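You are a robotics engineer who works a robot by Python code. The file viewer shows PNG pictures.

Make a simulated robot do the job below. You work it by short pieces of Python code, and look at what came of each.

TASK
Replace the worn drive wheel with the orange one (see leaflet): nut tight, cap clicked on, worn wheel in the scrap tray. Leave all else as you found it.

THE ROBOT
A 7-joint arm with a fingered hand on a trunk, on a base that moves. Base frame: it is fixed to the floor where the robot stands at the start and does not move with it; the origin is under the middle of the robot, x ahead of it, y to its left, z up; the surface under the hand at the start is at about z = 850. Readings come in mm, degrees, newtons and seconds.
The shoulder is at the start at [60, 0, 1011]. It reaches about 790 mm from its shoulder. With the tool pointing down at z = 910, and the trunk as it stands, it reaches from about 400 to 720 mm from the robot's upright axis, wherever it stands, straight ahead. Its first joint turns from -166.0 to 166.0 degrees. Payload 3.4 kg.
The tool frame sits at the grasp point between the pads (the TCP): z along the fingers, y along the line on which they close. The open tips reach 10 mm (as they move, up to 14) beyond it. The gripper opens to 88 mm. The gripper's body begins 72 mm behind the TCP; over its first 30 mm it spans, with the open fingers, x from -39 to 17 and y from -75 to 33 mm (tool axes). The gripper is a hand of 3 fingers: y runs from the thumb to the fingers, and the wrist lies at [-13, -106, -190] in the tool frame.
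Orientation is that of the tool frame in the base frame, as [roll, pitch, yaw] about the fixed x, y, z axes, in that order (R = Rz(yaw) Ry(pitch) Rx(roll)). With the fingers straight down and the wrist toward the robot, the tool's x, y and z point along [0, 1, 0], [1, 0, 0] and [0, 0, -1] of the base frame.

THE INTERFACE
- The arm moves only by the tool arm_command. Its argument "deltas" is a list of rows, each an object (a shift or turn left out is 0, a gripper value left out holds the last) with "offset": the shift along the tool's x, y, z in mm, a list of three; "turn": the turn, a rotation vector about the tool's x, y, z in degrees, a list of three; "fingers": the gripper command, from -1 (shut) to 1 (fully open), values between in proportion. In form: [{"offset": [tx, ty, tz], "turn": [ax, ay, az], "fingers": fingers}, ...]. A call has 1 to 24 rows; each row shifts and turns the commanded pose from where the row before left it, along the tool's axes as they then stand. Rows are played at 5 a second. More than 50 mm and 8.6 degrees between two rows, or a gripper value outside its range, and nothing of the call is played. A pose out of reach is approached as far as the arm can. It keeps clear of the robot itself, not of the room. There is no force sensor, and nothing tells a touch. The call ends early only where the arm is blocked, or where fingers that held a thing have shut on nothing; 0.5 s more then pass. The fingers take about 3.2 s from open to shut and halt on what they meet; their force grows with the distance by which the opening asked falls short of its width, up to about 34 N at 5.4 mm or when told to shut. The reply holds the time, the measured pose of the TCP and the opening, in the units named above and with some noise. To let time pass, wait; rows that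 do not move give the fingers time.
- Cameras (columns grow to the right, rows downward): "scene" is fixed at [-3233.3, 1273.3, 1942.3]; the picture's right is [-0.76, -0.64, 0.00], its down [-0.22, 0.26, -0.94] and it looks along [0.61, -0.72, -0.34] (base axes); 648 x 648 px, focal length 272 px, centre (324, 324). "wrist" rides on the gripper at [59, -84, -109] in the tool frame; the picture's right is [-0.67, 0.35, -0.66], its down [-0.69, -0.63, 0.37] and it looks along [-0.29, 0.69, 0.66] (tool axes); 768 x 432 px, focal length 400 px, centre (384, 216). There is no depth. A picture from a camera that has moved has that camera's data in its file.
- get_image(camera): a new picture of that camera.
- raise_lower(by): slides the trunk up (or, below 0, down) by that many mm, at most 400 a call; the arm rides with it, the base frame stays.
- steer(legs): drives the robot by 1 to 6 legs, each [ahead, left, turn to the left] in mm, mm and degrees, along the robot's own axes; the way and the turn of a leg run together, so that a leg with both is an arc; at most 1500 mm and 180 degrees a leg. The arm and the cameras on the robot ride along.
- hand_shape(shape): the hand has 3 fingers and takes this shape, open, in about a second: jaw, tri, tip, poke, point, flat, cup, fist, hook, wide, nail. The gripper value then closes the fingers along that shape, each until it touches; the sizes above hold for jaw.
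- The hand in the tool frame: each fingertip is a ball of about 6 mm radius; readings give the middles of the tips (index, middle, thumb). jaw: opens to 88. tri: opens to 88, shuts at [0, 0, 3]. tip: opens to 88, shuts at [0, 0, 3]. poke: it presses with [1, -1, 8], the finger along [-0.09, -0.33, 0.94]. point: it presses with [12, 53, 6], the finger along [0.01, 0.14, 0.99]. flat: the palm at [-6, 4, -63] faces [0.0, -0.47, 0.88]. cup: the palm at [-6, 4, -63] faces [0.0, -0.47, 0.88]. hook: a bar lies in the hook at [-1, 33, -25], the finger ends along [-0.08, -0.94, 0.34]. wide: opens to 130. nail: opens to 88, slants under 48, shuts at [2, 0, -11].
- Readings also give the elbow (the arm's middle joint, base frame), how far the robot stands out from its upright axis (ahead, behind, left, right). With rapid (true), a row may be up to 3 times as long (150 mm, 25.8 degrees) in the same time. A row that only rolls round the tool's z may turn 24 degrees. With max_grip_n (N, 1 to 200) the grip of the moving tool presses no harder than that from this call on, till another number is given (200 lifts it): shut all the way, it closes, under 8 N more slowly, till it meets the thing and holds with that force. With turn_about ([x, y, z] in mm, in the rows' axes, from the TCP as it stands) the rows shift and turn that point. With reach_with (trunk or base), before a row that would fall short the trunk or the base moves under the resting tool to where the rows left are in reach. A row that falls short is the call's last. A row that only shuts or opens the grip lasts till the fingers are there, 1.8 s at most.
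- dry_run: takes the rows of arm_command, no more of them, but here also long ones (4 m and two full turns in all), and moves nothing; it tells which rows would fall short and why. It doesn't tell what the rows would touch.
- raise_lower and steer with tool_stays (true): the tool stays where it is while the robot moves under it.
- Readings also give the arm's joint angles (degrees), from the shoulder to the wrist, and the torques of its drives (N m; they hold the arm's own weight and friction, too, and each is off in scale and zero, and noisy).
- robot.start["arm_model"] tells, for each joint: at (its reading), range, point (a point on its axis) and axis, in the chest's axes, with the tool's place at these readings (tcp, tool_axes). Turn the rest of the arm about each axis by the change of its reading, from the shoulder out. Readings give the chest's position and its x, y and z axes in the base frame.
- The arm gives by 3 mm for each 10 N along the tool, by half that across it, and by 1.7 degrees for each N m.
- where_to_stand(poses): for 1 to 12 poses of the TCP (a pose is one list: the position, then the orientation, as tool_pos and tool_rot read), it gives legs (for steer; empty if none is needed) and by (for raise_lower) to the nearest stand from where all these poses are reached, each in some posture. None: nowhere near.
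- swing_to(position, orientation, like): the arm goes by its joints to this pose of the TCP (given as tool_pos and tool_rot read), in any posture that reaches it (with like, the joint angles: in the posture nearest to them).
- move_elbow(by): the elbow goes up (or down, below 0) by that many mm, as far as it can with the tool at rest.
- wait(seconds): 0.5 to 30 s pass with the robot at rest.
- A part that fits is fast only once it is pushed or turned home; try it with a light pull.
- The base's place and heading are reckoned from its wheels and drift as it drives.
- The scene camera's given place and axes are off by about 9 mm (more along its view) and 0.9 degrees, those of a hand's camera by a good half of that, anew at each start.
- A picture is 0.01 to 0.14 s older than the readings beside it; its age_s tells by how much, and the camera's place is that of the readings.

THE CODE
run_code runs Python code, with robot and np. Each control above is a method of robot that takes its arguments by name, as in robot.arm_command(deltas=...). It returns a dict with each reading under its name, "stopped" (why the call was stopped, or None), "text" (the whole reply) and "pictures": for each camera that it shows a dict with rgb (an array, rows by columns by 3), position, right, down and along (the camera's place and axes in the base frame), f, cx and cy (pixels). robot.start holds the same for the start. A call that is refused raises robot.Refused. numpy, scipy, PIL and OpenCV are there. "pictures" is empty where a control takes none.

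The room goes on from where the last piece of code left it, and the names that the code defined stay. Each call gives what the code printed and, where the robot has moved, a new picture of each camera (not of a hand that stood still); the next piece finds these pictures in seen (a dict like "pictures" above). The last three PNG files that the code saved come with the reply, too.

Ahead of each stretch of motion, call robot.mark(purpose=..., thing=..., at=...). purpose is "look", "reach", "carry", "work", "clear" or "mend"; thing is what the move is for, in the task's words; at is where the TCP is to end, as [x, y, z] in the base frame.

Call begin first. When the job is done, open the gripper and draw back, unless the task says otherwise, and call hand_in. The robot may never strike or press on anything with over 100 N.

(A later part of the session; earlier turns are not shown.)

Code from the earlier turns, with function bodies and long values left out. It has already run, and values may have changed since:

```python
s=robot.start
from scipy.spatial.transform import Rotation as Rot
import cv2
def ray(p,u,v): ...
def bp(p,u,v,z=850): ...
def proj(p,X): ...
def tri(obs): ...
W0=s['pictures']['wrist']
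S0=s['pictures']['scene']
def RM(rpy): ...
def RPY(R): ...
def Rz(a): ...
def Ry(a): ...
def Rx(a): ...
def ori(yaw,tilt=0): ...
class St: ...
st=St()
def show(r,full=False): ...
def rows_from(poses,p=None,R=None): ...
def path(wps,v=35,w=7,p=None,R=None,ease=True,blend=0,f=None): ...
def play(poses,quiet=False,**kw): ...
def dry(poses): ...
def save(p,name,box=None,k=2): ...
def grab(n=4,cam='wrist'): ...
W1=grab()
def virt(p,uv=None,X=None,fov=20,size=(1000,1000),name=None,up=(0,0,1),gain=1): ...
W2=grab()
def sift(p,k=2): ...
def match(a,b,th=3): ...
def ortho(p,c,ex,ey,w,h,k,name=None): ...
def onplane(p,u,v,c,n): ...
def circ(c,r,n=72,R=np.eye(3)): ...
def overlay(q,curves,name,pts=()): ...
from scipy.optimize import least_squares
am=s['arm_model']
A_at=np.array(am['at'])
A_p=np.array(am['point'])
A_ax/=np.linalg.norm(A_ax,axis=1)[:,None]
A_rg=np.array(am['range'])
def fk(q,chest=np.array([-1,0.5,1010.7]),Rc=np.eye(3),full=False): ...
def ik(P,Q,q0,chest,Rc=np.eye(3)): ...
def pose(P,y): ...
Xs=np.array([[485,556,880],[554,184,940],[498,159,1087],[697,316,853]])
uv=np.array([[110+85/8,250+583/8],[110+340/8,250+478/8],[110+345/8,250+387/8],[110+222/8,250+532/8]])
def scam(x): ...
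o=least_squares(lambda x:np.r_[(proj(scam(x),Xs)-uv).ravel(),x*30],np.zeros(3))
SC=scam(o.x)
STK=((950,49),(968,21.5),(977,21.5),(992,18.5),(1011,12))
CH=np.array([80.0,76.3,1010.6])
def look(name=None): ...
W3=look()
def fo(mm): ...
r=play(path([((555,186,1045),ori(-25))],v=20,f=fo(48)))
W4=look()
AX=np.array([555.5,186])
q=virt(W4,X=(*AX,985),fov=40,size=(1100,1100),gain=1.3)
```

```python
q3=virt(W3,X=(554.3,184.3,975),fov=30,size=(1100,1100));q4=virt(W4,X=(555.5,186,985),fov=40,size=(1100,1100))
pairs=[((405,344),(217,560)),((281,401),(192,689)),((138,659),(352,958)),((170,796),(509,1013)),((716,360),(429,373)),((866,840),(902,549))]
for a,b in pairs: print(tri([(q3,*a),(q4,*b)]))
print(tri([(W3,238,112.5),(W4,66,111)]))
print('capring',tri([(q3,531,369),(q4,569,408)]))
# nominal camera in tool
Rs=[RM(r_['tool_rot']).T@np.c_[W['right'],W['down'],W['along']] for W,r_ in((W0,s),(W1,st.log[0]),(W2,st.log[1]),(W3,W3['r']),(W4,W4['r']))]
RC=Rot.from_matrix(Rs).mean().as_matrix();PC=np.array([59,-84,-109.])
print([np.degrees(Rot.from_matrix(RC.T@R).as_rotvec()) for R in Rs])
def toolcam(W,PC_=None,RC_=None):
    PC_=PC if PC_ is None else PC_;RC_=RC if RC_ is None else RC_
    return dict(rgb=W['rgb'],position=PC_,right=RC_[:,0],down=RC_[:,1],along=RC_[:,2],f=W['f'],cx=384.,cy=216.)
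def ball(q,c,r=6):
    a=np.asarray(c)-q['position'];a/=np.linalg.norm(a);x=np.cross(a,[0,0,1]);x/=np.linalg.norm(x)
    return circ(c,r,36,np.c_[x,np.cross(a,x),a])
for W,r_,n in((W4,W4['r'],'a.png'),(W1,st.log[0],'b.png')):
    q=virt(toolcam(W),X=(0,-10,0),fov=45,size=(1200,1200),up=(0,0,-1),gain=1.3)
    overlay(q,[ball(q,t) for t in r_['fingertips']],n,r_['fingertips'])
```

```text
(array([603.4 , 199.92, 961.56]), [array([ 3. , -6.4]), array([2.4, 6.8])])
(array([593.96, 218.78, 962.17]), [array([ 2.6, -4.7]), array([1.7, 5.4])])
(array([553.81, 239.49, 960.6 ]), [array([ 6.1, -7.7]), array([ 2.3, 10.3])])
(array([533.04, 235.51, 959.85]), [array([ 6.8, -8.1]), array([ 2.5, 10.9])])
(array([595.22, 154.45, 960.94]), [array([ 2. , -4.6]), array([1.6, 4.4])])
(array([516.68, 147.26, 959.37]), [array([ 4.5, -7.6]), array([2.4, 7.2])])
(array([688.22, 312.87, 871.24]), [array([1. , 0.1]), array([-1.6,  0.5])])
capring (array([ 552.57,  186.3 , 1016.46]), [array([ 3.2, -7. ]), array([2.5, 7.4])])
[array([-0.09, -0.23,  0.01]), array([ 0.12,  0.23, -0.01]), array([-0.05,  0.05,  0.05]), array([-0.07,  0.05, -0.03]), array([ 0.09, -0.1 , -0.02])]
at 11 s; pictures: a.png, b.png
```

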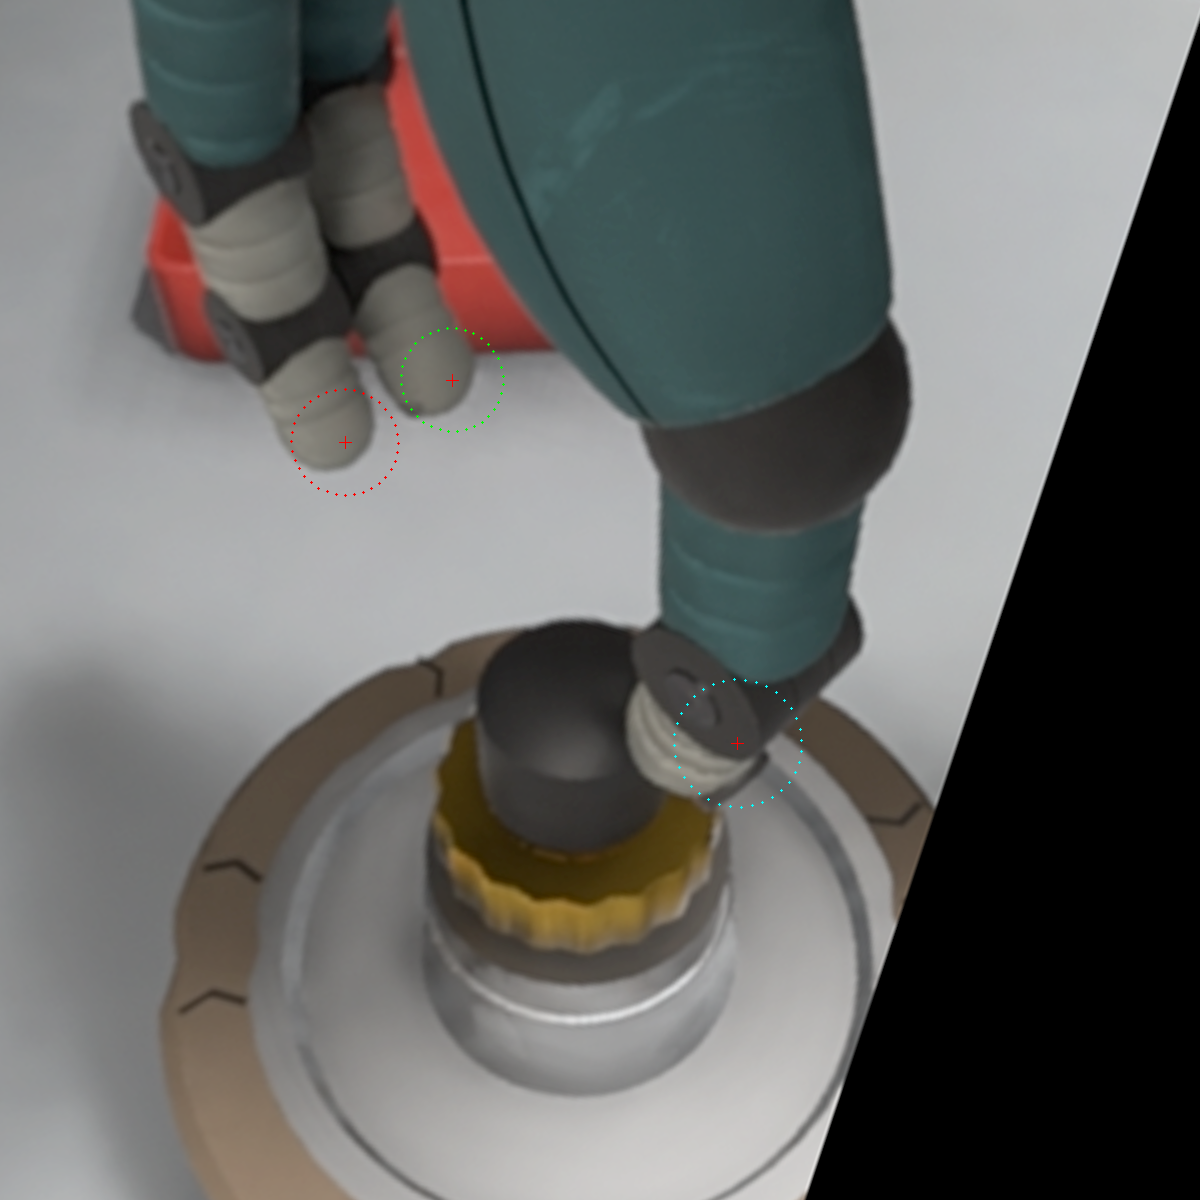

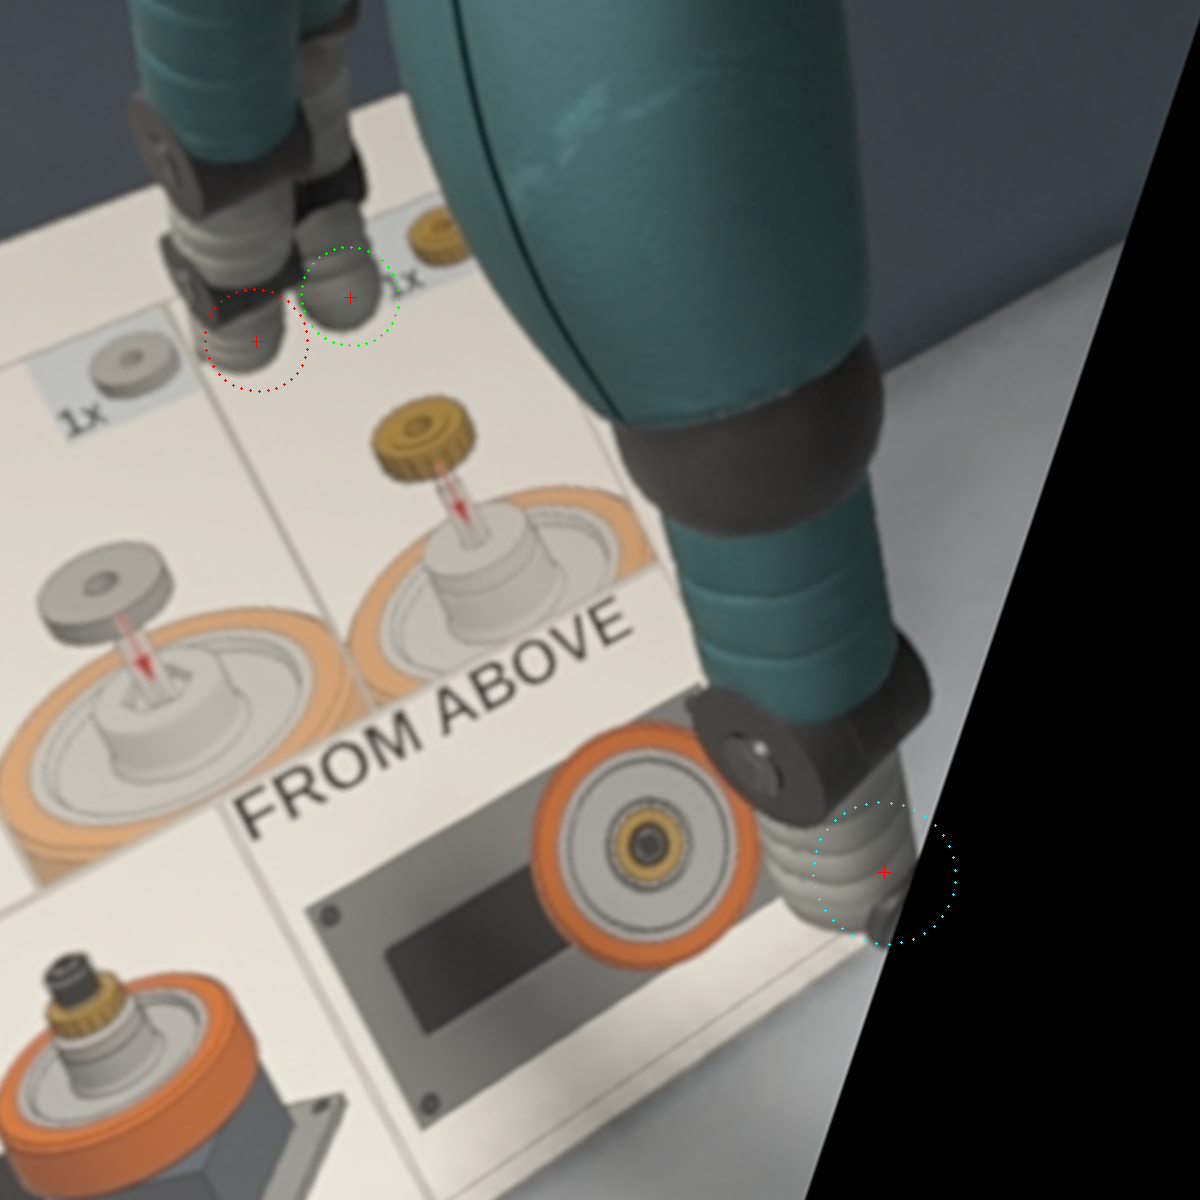

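```python
W0['r']=s;W1['r']=st.log[0];W2['r']=st.log[1]
def toolpose(W):
    r_=W['r'];Rc=np.c_[W['right'],W['down'],W['along']]@RC.T
    Rf=fk(r_['joint angles'])[1]
    R=Rot.from_matrix([Rc,RM(r_['tool_rot']),Rf]).mean().as_matrix()
    p=(np.array(r_['tool_pos'])+W['position']-R@PC)/2
    return p,R
def raw(W,q,u,v): return proj(W,W['position']+100*ray(q,u,v))
tracks=[]
for a,b in pairs: tracks.append([(3,raw(W3,q3,*a)),(4,raw(W4,q4,*b))])
q2=virt(W2,X=(554.5,187.3,975),fov=30,size=(1100,1100))
for t,a in zip(tracks,[(451,346),(323,402),(177,657),(205,795),(762,371),(897,860)]): t.append((2,raw(W2,q2,*a)))
tracks.append([(0,(395,128)),(2,(237.5,113)),(3,(238,112.5)),(4,(66,111))])
tracks.append([(0,(347.5,155)),(2,(102,124.5))])
VW=[W0,W1,W2,W3,W4]
for i,j in((0,1),(0,2),(1,2),(2,3),(3,4),(0,4)):
    ms=[m for m in match(VW[i],VW[j],th=4) if m[0][0]<(480 if i==0 else 370) and m[1][0]<400]
    if len(ms)>7:
        H,inl=cv2.findHomography(np.array([m[0] for m in ms]),np.array([m[1] for m in ms]),cv2.RANSAC,1.0);ms=[m for m,k in zip(ms,inl) if k]
    print(i,j,len(ms))
    for m in ms[:25]: tracks.append([(i,m[0]),(j,m[1])]) if (i,j)!=(2,3) else None
qt=virt(toolcam(W4),X=(0,-10,0),fov=45,size=(1200,1200),up=(0,0,-1))
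tips=[(W4['r']['fingertips'][k],raw(toolcam(W4),qt,*uv),sg) for k,uv,sg in((0,(327,424),1.5),(1,(428,370),1.5),(2,(692,730),4))]+[(W1['r']['fingertips'][k],raw(toolcam(W4),qt,*uv),sg) for k,uv,sg in((0,(241,330),1.5),(1,(339,289),1.5),(2,(848,868),4))]
def mkcam(p,R,he,W=None):
    Rc=R@Rot.from_rotvec(np.radians(he[3:6])).as_matrix()@RC
    return dict(rgb=None if W is None else W['rgb'],position=p+R@(PC+he[:3]),right=Rc[:,0],down=Rc[:,1],along=Rc[:,2],f=399.8,cx=384.,cy=216.)
def BA(usetips=1):
    TP=[toolpose(W) for W in VW];n=len(VW)
    X0=np.array([tri([(VW[i],*uv) for i,uv in t])[0] for t in tracks])
    def cams(x):
        out=[]
        for i,(p,R) in enumerate(TP):
            d=x[9+6*i:15+6*i];p=p+d[:3];R=Rot.from_rotvec(np.radians(d[3:])).as_matrix()@R
            if i<3: p=Rz(x[8])@p+[x[6],x[7],0];R=Rz(x[8])@R
            out.append(mkcam(p,R,x[:6]))
        return out
    def f(x):
        C=cams(x);X=x[9+6*n:].reshape(-1,3)
        res=[(proj(C[i],X[k])-uv)/.4 for k,t in enumerate(tracks) for i,uv in t]
        c0=mkcam(np.zeros(3),np.eye(3),x[:6])
        res+=[(proj(c0,T)-uv)/sg*usetips for T,uv,sg in tips]
        res+=[x[:3]/3.5,x[3:6]/.4,x[6:8]/2,x[8:9]/.3,(x[9:9+6*n].reshape(-1,6)/[.5,.5,.5,.07,.07,.07]).ravel(),(X[:6,2]-X[:6,2].mean())/.3]
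        return np.concatenate(res)
    o=least_squares(f,np.r_[np.zeros(9+6*n),X0.ravel()],loss='soft_l1',max_nfev=30)
    cov=np.linalg.inv(o.jac.T@o.jac)
    print('he',o.x[:6],'sd',np.sqrt(np.diag(cov))[:6],'base',o.x[6:9],'cost',o.cost);print(o.x[9:9+6*n].reshape(-1,6));X=o.x[9+6*n:].reshape(-1,3);print(X[:8])
    c=least_squares(lambda c:np.linalg.norm(X[:6,:2]-c[:2],axis=1)-c[2],[555,186,53]);print('centre',c.x,c.fun)
    c0=mkcam(np.zeros(3),np.eye(3),o.x[:6]);print([proj(c0,T)-uv for T,uv,sg in tips])
    return o.x,cams(o.x)
x0,C0=BA(0);x1,C1=BA(1)
```

```text
0 1 47
0 2 11
1 2 6
2 3 9
3 4 5
0 4 2
he [-0.02 -3.53  5.48  0.51 -0.07 -0.26] sd [1.8  1.63 4.   0.2  0.18 0.16] base [ 1.67  0.91 -0.06] cost 101.96818172151339
[[-0.28 -0.15 -0.01  0.02  0.03 -0.04]
 [ 0.3  -0.19 -0.07 -0.02 -0.02 -0.01]
 [ 0.07  0.55  1.06  0.02 -0.01  0.04]
 [-0.19 -0.07 -0.34 -0.01 -0.03  0.  ]
 [ 0.1   0.02 -0.08  0.02  0.03  0.01]]
[[601.6  199.45 948.61]
 [592.07 218.85 948.72]
 [550.14 239.9  948.56]
 [528.66 235.75 948.55]
 [592.97 152.98 948.69]
 [512.14 145.87 948.85]
 [691.1  317.53 849.58]
 [568.52 348.83 851.76]]
centre [549.24 185.47  54.33] [-0.14 -0.03  0.1  -0.01  0.15 -0.06]
[array([11.  , -5.15]), array([13.55, -3.5 ]), array([16.77,  1.  ]), array([12.45, -5.98]), array([12.54, -6.63]), array([19.67, -3.39])]
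he [-1.41 -2.51 -0.15  0.21 -0.   -0.3 ] sd [0.9  1.15 1.08 0.22 0.18 0.17] base [ 1.68  1.78 -0.17] cost 114.74063380450042
[[-0.54 -0.16 -0.21  0.01  0.12 -0.04]
 [ 1.57 -0.14  0.15 -0.02 -0.06 -0.  ]
 [-0.03  0.54  0.67  0.   -0.    0.04]
 [-0.06 -0.35 -0.58 -0.02 -0.05 -0.01]
 [ 0.6   0.42  0.31  0.07  0.    0.01]]
[[602.94 198.53 956.55]
 [593.47 217.82 956.66]
 [551.74 238.73 956.49]
 [530.39 234.62 956.46]
 [594.32 152.39 956.6 ]
 [513.98 145.44 956.68]
 [693.17 316.11 857.65]
 [571.68 347.84 858.59]]
centre [550.92 184.69  53.97] [-0.13 -0.04  0.08  0.01  0.14 -0.07]
[array([-1.99,  0.51]), array([0.49, 1.68]), array([1.21, 5.55]), array([-0.11, -0.17]), array([ 0.1 , -1.28]), array([2.74, 0.5 ])]
at 11 s; pictures: none, as the robot has not moved
```

```python
HE=x1[:6].copy()
def cal(W,he=None):
    p,R=toolpose(W);c=mkcam(p,R,HE if he is None else he,W);return c
AX=np.array([550.9,184.7])
def rad(C,uv,ax):
    d=ray(C,*uv);o=C['position'][:2]-ax;t=-(o@d[:2])/(d[:2]@d[:2]);return np.linalg.norm(o+t*d[:2]),C['position'][2]+t*d[2]
def zat(C,uv,ax,r):
    d=ray(C,*uv);o=C['position'][:2]-ax;a=d[:2]@d[:2];b=o@d[:2];t=(-b-np.sqrt(b*b-a*(o@o-r*r)))/a;return C['position'][2]+t*d[2]
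for C,W,q_,E,Z in((C1[4],W4,q4,dict(cap=[(467,405)],nut=[(420,510)],wash=[(409,560),(722,560)],hub=[(404,660),(722,660)]),[(569,491,12),(568,566,12),(567,613,18),(566,661,18),(565,697,21),(565,730,21),(563,806,23)]),
               (C1[3],W3,q3,dict(cap=[(427,368),(635,368)],nut=[(377,465),(683,465)],wash=[(369,535),(696,535)],hub=[(361,650),(704,650)]),[(531,450,12),(531,526,12),(531,578,18),(531,632,18),(532,668,21),(532,707,21),(532,795,23)])):
    print({k:[np.round(rad(C,raw(W,q_,*uv),AX),1) for uv in v] for k,v in E.items()})
    print([round(zat(C,raw(W,q_,u,v),AX,r_),1) for u,v,r_ in Z])
print(toolpose(W4))
```

```text
{'cap': [array([  11.4, 1015.6])], 'nut': [array([ 18.1, 996.5])], 'wash': [array([ 20.3, 985.9]), array([ 20.5, 987.6])], 'hub': [array([ 23.1, 959.9]), array([ 23.2, 962.1])]}
[np.float64(1014.8), np.float64(998.7), np.float64(998.0), np.float64(985.7), np.float64(981.8), np.float64(971.9), np.float64(950.4)]
{'cap': [array([  11.7, 1014.9]), array([  12.1, 1014.5])], 'nut': [array([ 18.7, 998.1]), array([ 18.5, 997.3])], 'wash': [array([ 20.7, 983.9]), array([ 21. , 983.1])], 'hub': [array([ 23.8, 957.2]), array([ 23.7, 956. ])]}
[np.float64(1014.0), np.float64(998.9), np.float64(996.9), np.float64(984.7), np.float64(981.2), np.float64(971.4), np.float64(950.8)]
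(array([ 555.05,  186.74, 1042.74]), array([[ 0.42,  0.91,  0.  ],
       [ 0.91, -0.42,  0.  ],
       [ 0.  , -0.  , -1.  ]]))
at 11 s; pictures: none, as the robot has not moved
```

```python
Es=[Rot.from_matrix(toolpose(W)[1]@R.T).as_rotvec(degrees=True) for W,R in((W0,RM(s['tool_rot'])),(W1,ori(13,22)),(W2,ori(11)),(W3,ori(11)),(W4,ori(-25)))]
print(np.array(Es))
st.R=Rot.from_rotvec(np.mean(Es[2:],0),degrees=True).as_matrix()@st.R; st.p=st.p+[-0.3,0,-1.8]
robot.mark(purpose='reach',thing='cap',at=[551,185,1011.5])
r=play(path([((551.5,185,1030),ori(-25)),((551,184.7,1011.5),ori(-25))],v=10,f=fo(38)))
W5=look()
STK=((956,48),(973,21.5),(983,20.5),(998,18.2),(1015,11.7))
def stackview(W,name='a.png',z=995,fov=45,stk=None,ax=None,gain=1.3):
    ax=AX if ax is None else ax
    C=cal(W);q=virt(C,X=(*ax,z),fov=fov,size=(1100,1100),gain=gain);p,R=toolpose(W)
    overlay(q,[circ((*ax,z),r) for z,r in (STK if stk is None else stk)],name,[p+R@t for t in W['r']['fingertips']]);return q
q5=stackview(W5)
```

```text
[[ 0.09  0.17 -0.03]
 [ 0.42  0.41  0.03]
 [ 0.37  0.2  -0.1 ]
 [ 0.36  0.09 -0.13]
 [ 0.24 -0.04 -0.11]]
t 12.8 pos [551.3, 184.7, 1010.9] rot [180.0, -0.1, 64.8] open 38.8 stopped None
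   q [97.0, -0.7, 121.1, 109.1, -35.4, 50.3, 67.5] tau [-0.32, 1.86, -0.36, -4.52, -0.36, -0.22, 0.02]
   cmd [ 551.   184.7 1011.5] [180.   0.  65.] tips [[5.5, 24.6, 3.1], [-9.3, 25.0, 2.8], [0.1, -23.9, 1.4]] chest [80.5, 76.9, 1010.5]
   fk [ 551.76  182.84 1009.63] [-179.85   -0.09   64.93] cam in fk tool [  59.19  -85.7  -110.86] view 2
at 13 s; pictures: scene, wrist, a.png
```

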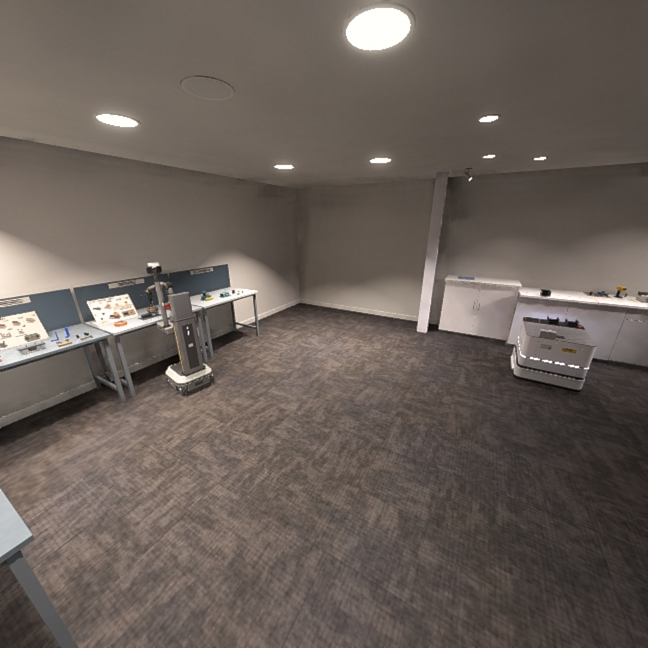

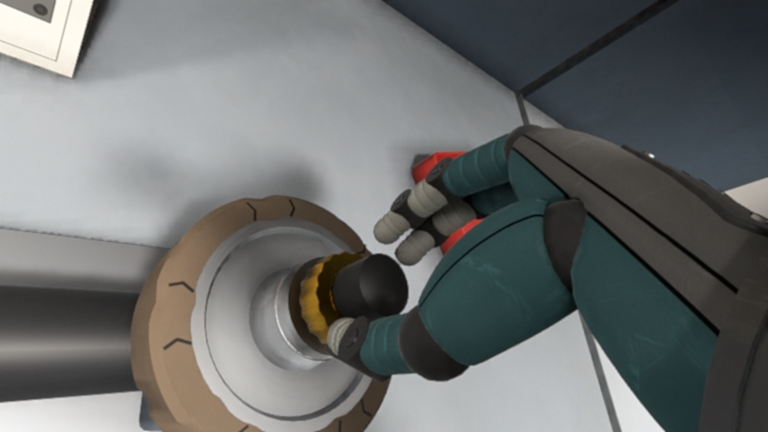

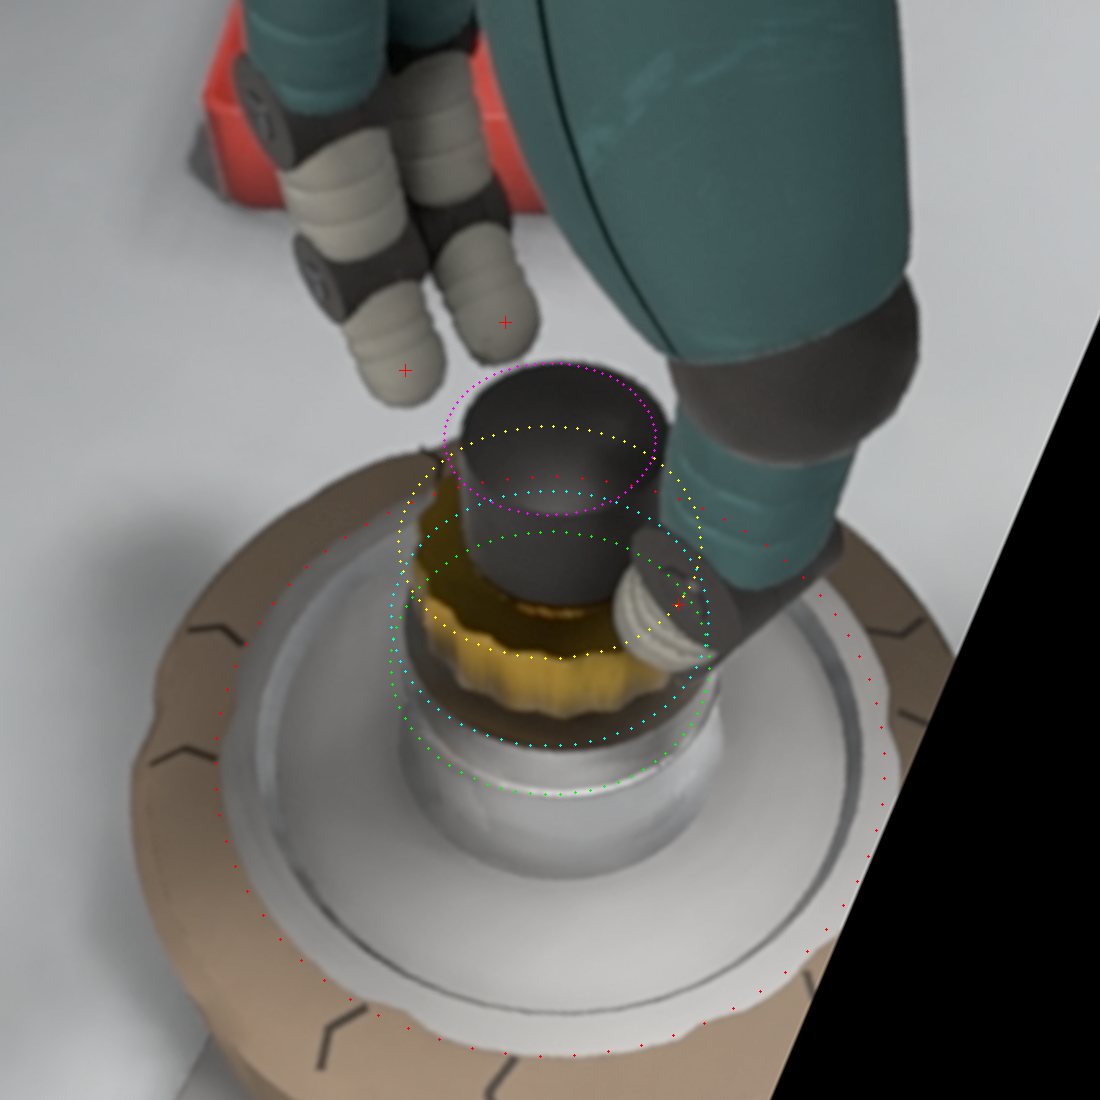

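```python
def grip(f,n=1,**kw): return play([[st.p.copy(),st.R.copy(),f]]+[[st.p.copy(),st.R.copy(),None]]*(n-1),**kw)
r=grip(-1,max_grip_n=25)
W6=look();q6=stackview(W6)
```

```text
t 15.6 pos [551.5, 184.2, 1010.4] rot [179.9, 0.0, 64.9] open 12.9 stopped None
   q [97.0, -0.7, 121.1, 109.2, -35.6, 50.2, 67.7] tau [-1.12, 2.14, 0.74, -5.32, -0.23, -0.34, 0.11]
   cmd [ 551.   184.7 1011.5] [180.   0.  65.] tips [[3.6, 10.4, 2.7], [-8.2, 9.7, 3.2], [-0.2, -18.5, 1.8]] chest [80.7, 76.7, 1010.4]
   fk [ 551.96  182.54 1009.31] [-179.97   -0.08   64.89] cam in fk tool [  60.76  -85.08 -109.86] view 3
at 16 s; pictures: scene, wrist, a.png
```

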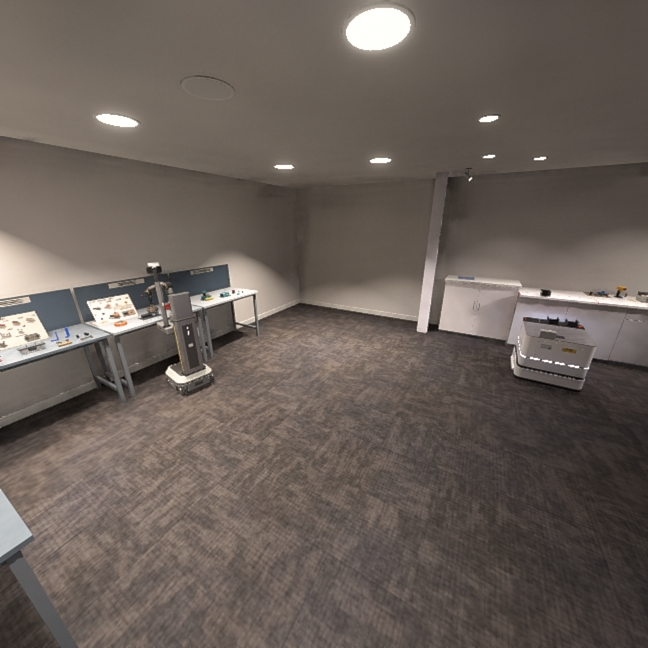

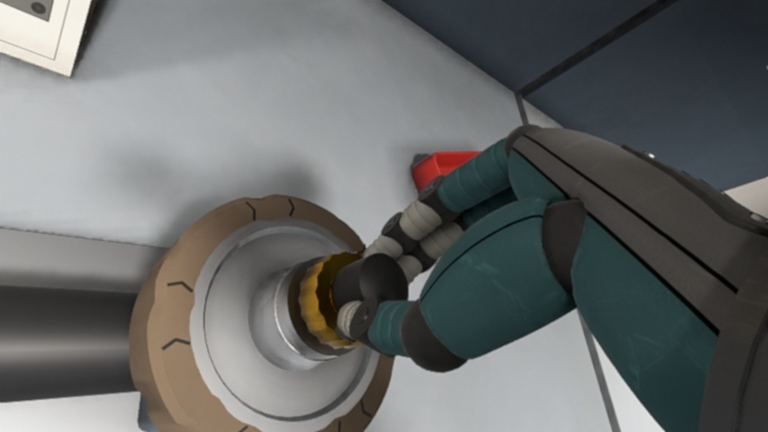

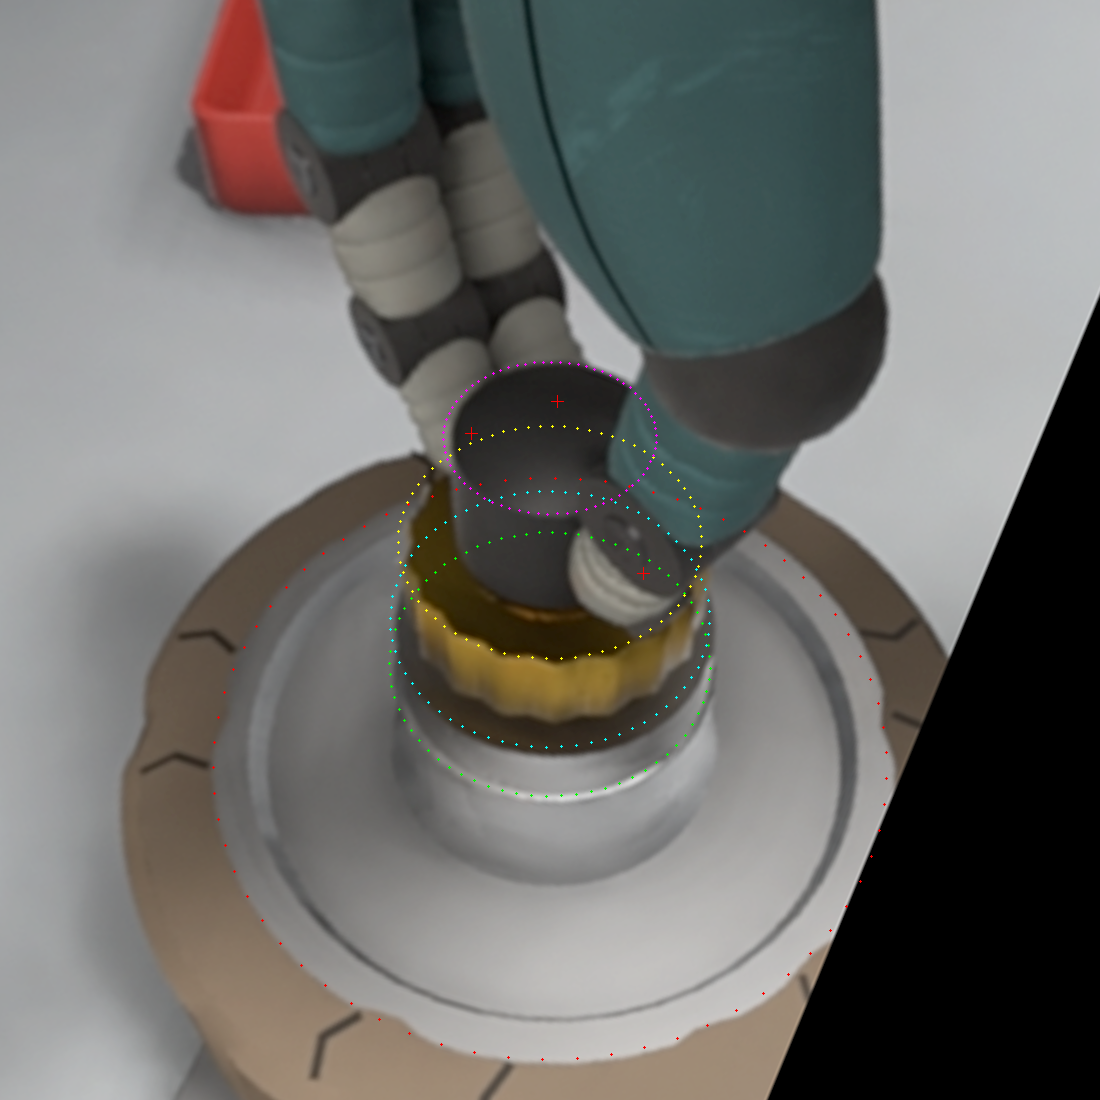

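```python
def centre(t):
    t=np.array(t);o=least_squares(lambda c:np.linalg.norm(t[:,:2]-c[:2],axis=1)-c[2],[0,0,15]);return o.x
def wrench(r1,r0):
    P,Q,pts,axs=fk(r1['joint angles'],CH,full=True)
    J=np.c_[np.cross(axs,(P-pts)/1000),axs]
    dt=np.array(r1['joint torques'])-r0['joint torques'];w=1/np.array([.4,.4,.3,.3,.08,.08,.05])
    F=np.linalg.lstsq(J[:,:3]*w[:,None],dt*w,rcond=None)[0]
    G=np.linalg.lstsq(J[:,[0,1,2,5]]*w[:,None],dt*w,rcond=None)[0]
    return F,G
print(centre(r['fingertips']),wrench(W6['r'],W5['r']))
robot.mark(purpose='work',thing='cap',at=[551,184.7,1040])
r=play(path([((551,184.7,1040),ori(-25))],v=4))
W7=look();q7=stackview(W7,z=1005)
print(centre(r['fingertips']),wrench(r,W4['r']))
```

```text
[-1.49 -3.63 14.92] (array([-1.67,  1.66,  2.77]), array([-1.62,  1.69,  2.83, -0.06]))
t 18.2 pos [551.9, 184.7, 1038.9] rot [179.9, 0.0, 64.9] open 12.4 stopped None
   q [95.5, 1.2, 120.7, 104.8, -35.4, 55.4, 65.4] tau [-0.36, 1.68, -0.02, -4.86, -0.32, -0.16, -0.03]
   cmd [ 551.   184.7 1040. ] [180.   0.  65.] tips [[4.9, 10.3, 2.7], [-7.9, 8.7, 3.8], [-0.2, -18.5, 1.8]] chest [80.5, 76.8, 1010.5]
   fk [ 552.73  183.74 1038.7 ] [-179.98   -0.17   64.88] cam in fk tool [  60.49  -85.5  -108.28] view 4
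[ 0.15 -3.71 14.79] (array([-0.8 , -0.17,  1.15]), array([-0.8 , -0.18,  1.14,  0.  ]))
at 18 s; pictures: scene, wrist, a.png
```

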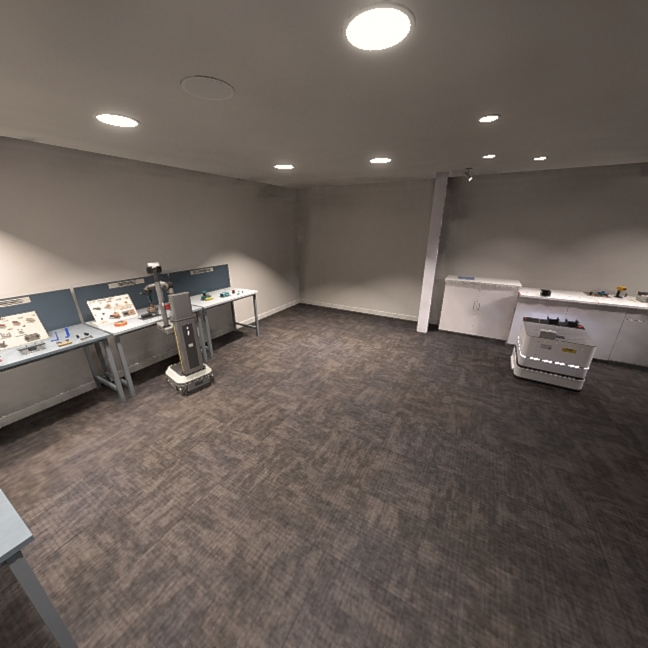

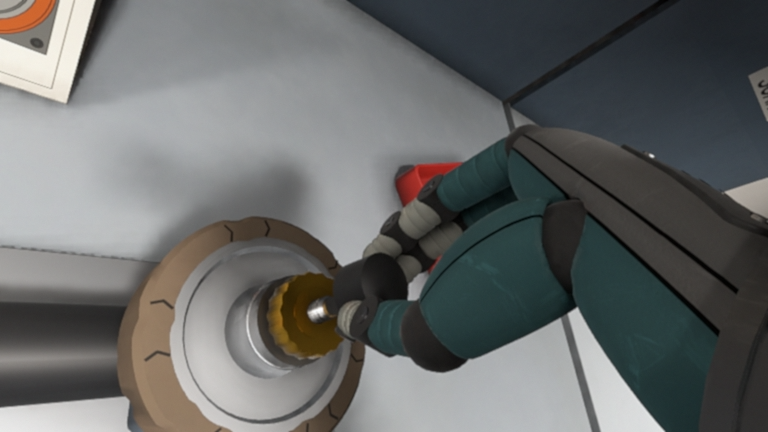

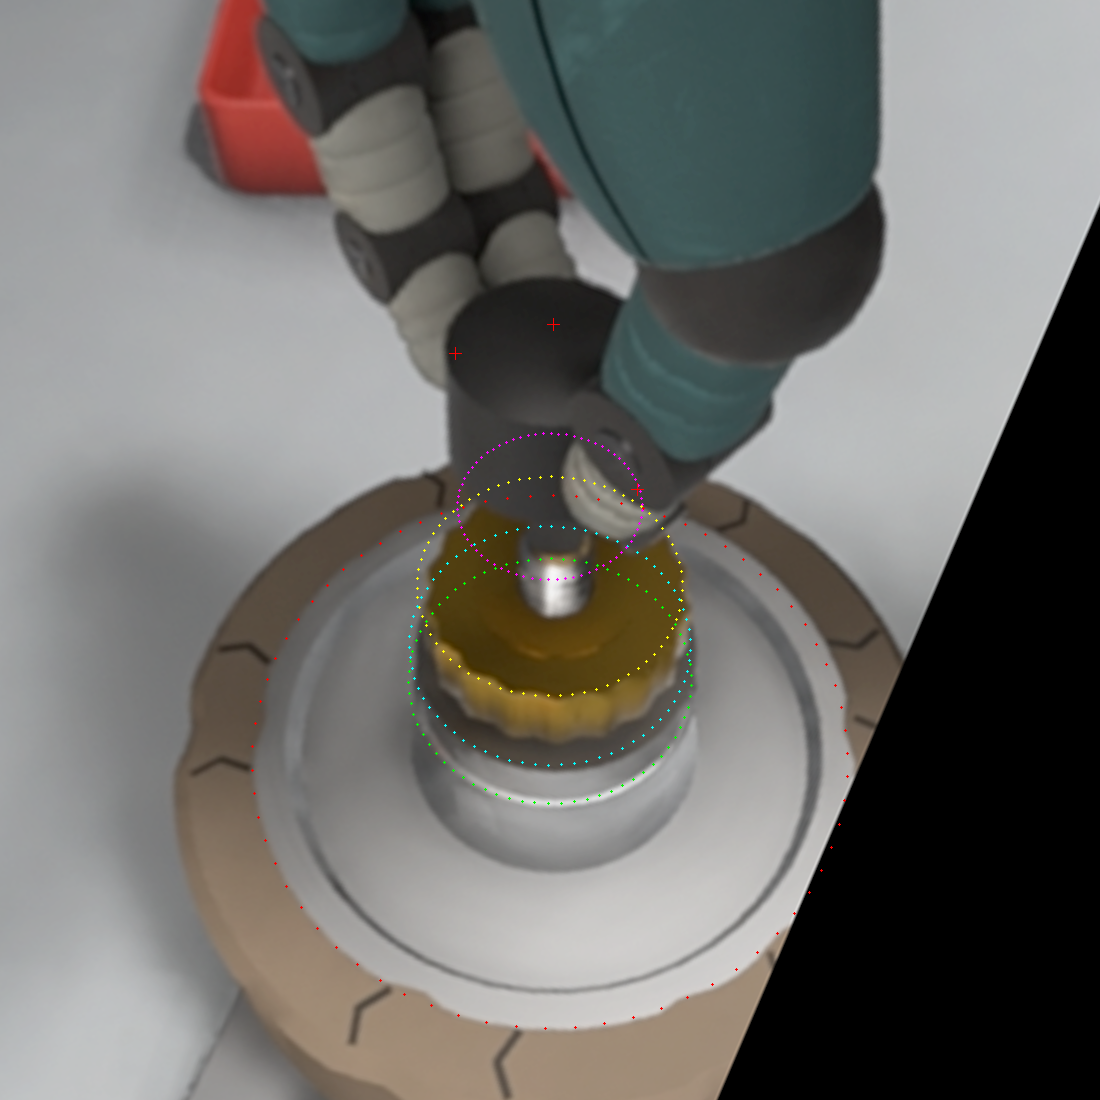

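```python
CAP=np.array([510,-85.]);CAPY=-25
robot.mark(purpose='carry',thing='cap',at=[510,-85,864])
r=play(path([((535,70,1040),ori(-25)),((*CAP,925),ori(-25)),((*CAP,873),ori(-25))],v=32,blend=1.3))
W8=look();save(W8,'a.png')
```

```text
t 21.3 pos [509.1, -86.7, 873.3] rot [180.0, -0.1, 64.9] open 11.2 stopped None
   q [97.9, 22.1, 77.2, 131.2, -77.9, 19.4, 66.4] tau [-0.71, -2.86, 2.31, -3.55, -0.18, -0.24, 0.02]
   cmd [510. -85. 873.] [180.   0.  65.] tips [[5.9, 13.9, 4.0], [-10.1, 5.0, 2.1], [0.3, -13.7, 1.2]] chest [80.5, 76.3, 1010.6]
   fk [510.41 -86.07 871.89] [-179.93   -0.09   64.99] cam in fk tool [  59.23  -85.41 -110.31] view 5
at 21 s; pictures: scene, wrist, a.png
```

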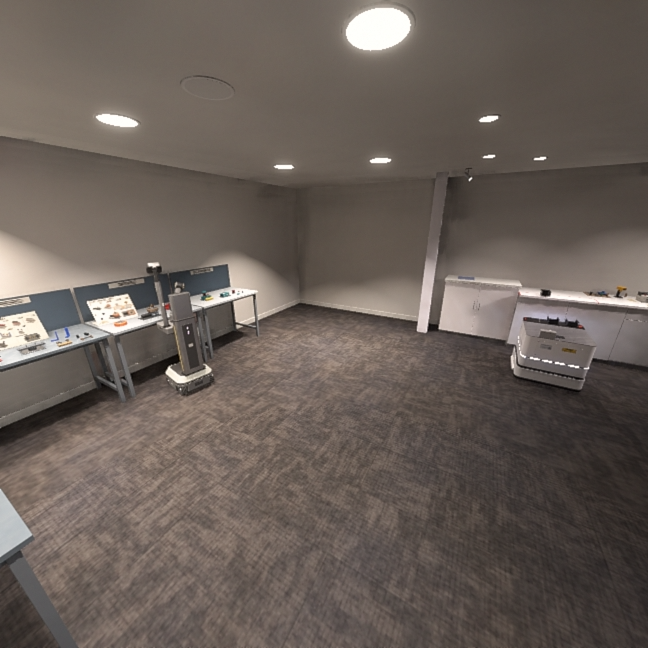

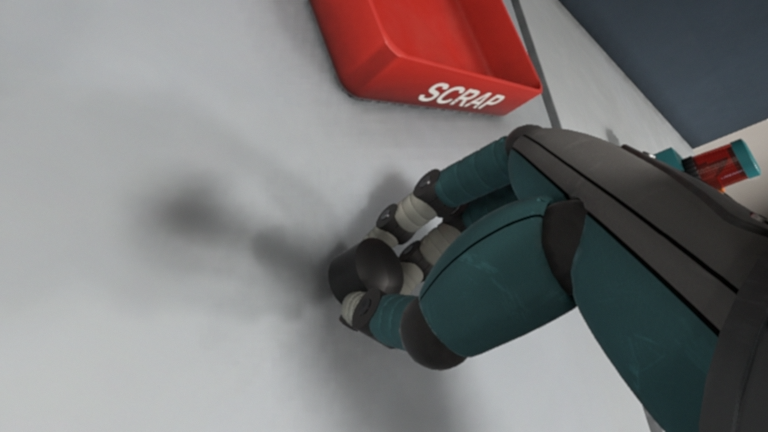

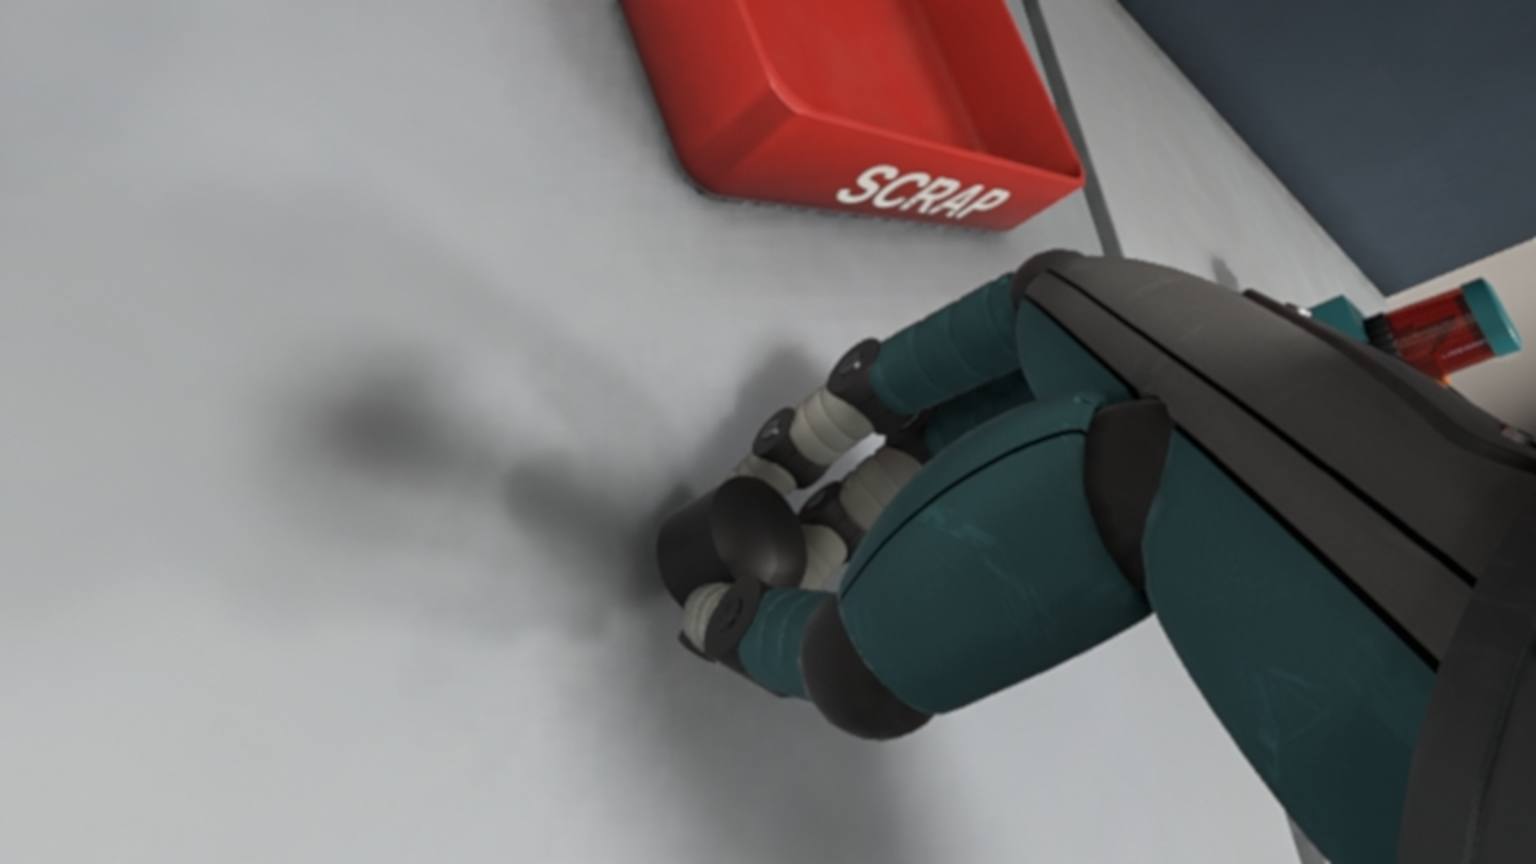

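```python
r=play(path([((*CAP,863),ori(-25))],v=5,ease=False),max_grip_n=12)
print(wrench(r,W8['r']))
W9=look()
virt(toolcam(W9),X=(0,0,0),fov=35,size=(900,900),up=(0,0,-1),gain=1.5,name='a.png');
virt(toolcam(W8),X=(0,0,0),fov=35,size=(900,900),up=(0,0,-1),gain=1.5,name='b.png');
```

```text
t 22.3 pos [509.6, -84.8, 862.6] rot [179.9, -0.1, 64.9] open 13.3 stopped None
   q [93.0, 22.1, 71.8, 131.5, -83.8, 18.1, 72.4] tau [0.09, -3.16, 2.9, -3.27, -0.03, -0.22, -0.09]
   cmd [510. -85. 863.] [180.   0.  65.] tips [[5.6, 12.3, 3.6], [-9.0, 6.8, 3.5], [-2.6, -16.2, 2.5]] chest [80.5, 76.3, 1010.6]
(array([-5.25,  2.14,  6.07]), array([-5.55,  2.2 ,  6.3 ,  0.07]))
   fk [511.06 -85.94 860.9 ] [-179.96   -0.08   65.  ] cam in fk tool [  58.58  -84.54 -110.46] view 6
at 22 s; pictures: scene, wrist, a.png, b.png
```

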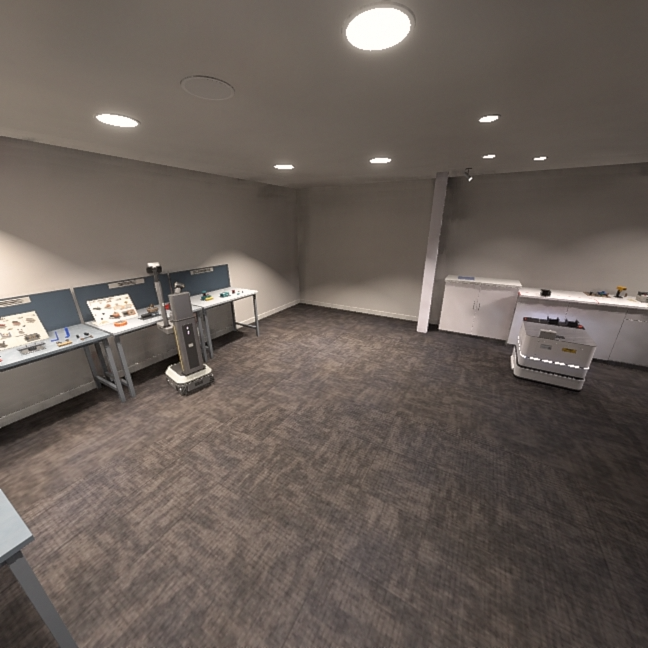

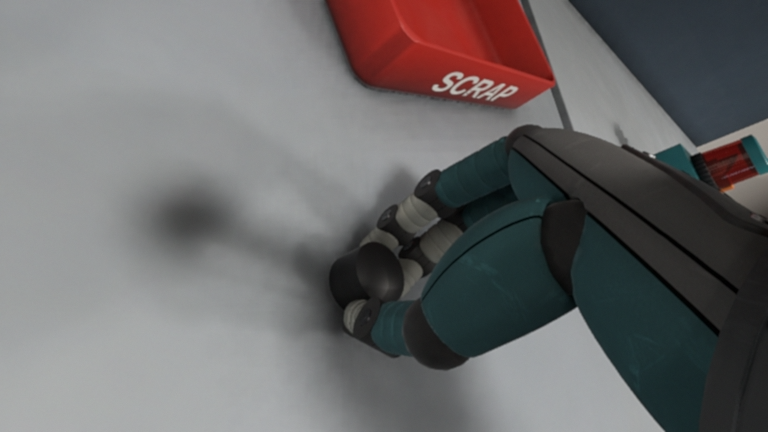

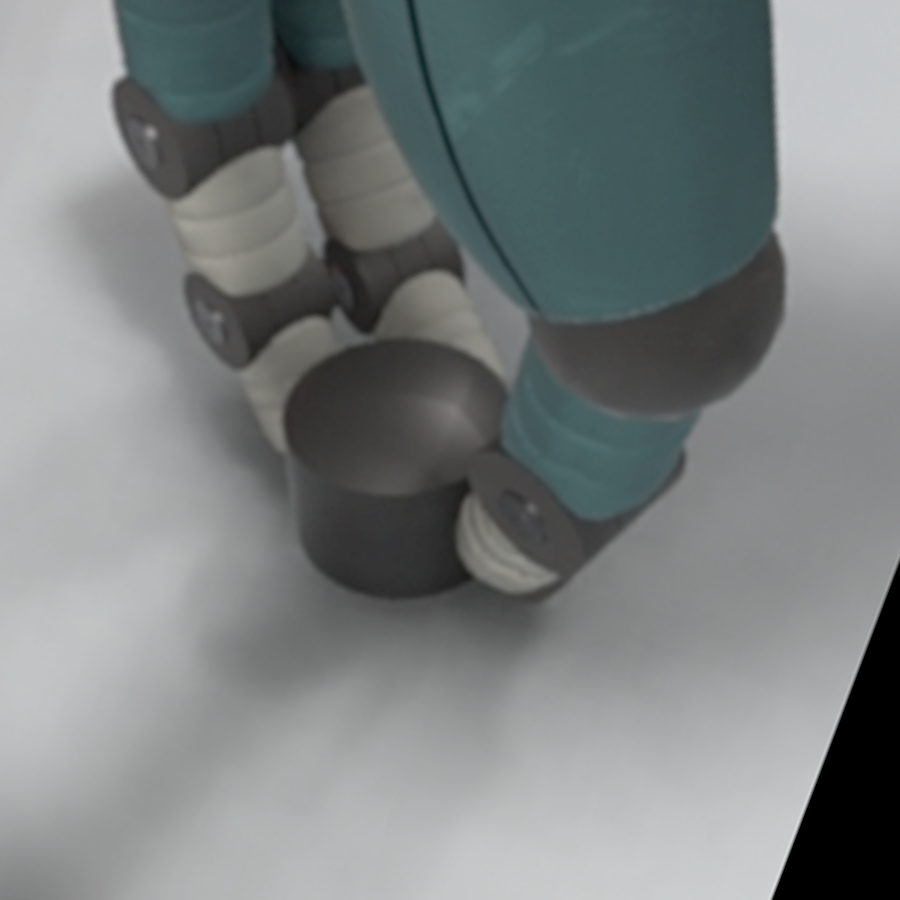

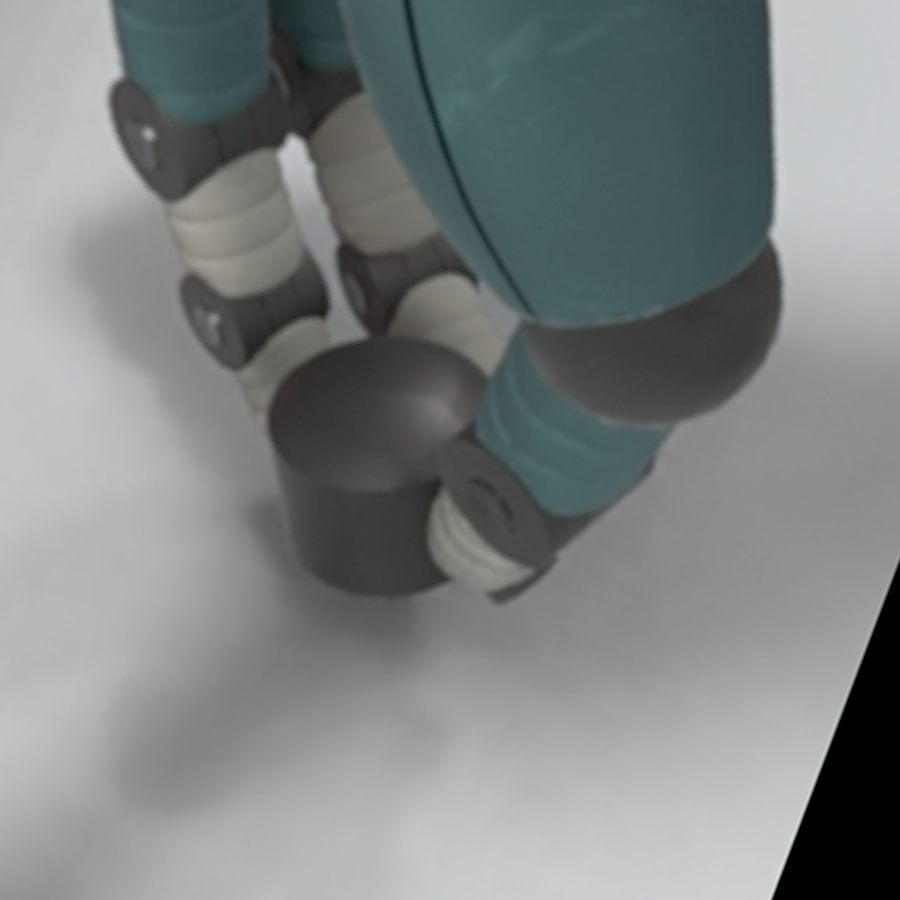

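```python
r=play(path([((*CAP,860),ori(-25))],v=5,ease=False))
print(wrench(r,W9['r']),wrench(r,W8['r']))
W10=look()
def toolview(W,name='a.png',X=(0,0,0),fov=35,gain=1.5,size=900):
    return virt(mkcam(np.zeros(3),np.eye(3),HE,W),X=X,fov=fov,size=(size,size),up=(0,0,-1),gain=gain,name=name)
virt(toolcam(W10),X=(0,0,0),fov=35,size=(900,900),up=(0,0,-1),gain=1.5,name='a.png');
```

```text
t 23.1 pos [510.1, -86.3, 859.3] rot [179.9, -0.1, 64.9] open 14.0 stopped None
   q [92.2, 22.2, 70.8, 131.6, -85.3, 17.8, 73.8] tau [0.16, -3.04, 1.75, -2.75, -0.07, 0.02, -0.05]
   cmd [510. -85. 860.] [180.   0.  65.] tips [[5.8, 11.9, 3.5], [-10.5, 7.0, 2.9], [-0.6, -17.1, 1.8]] chest [80.2, 76.5, 1010.7]
(array([ 2.32, -1.87, -5.42]), array([ 2.58, -1.91, -5.61, -0.07])) (array([-3.04,  0.27,  0.76]), array([-3.05,  0.28,  0.77,  0.  ]))
   fk [510.97 -86.22 858.63] [179.99  -0.13  65.02] cam in fk tool [  59.7   -85.78 -110.06] view 7
at 23 s; pictures: scene, wrist, a.png
```

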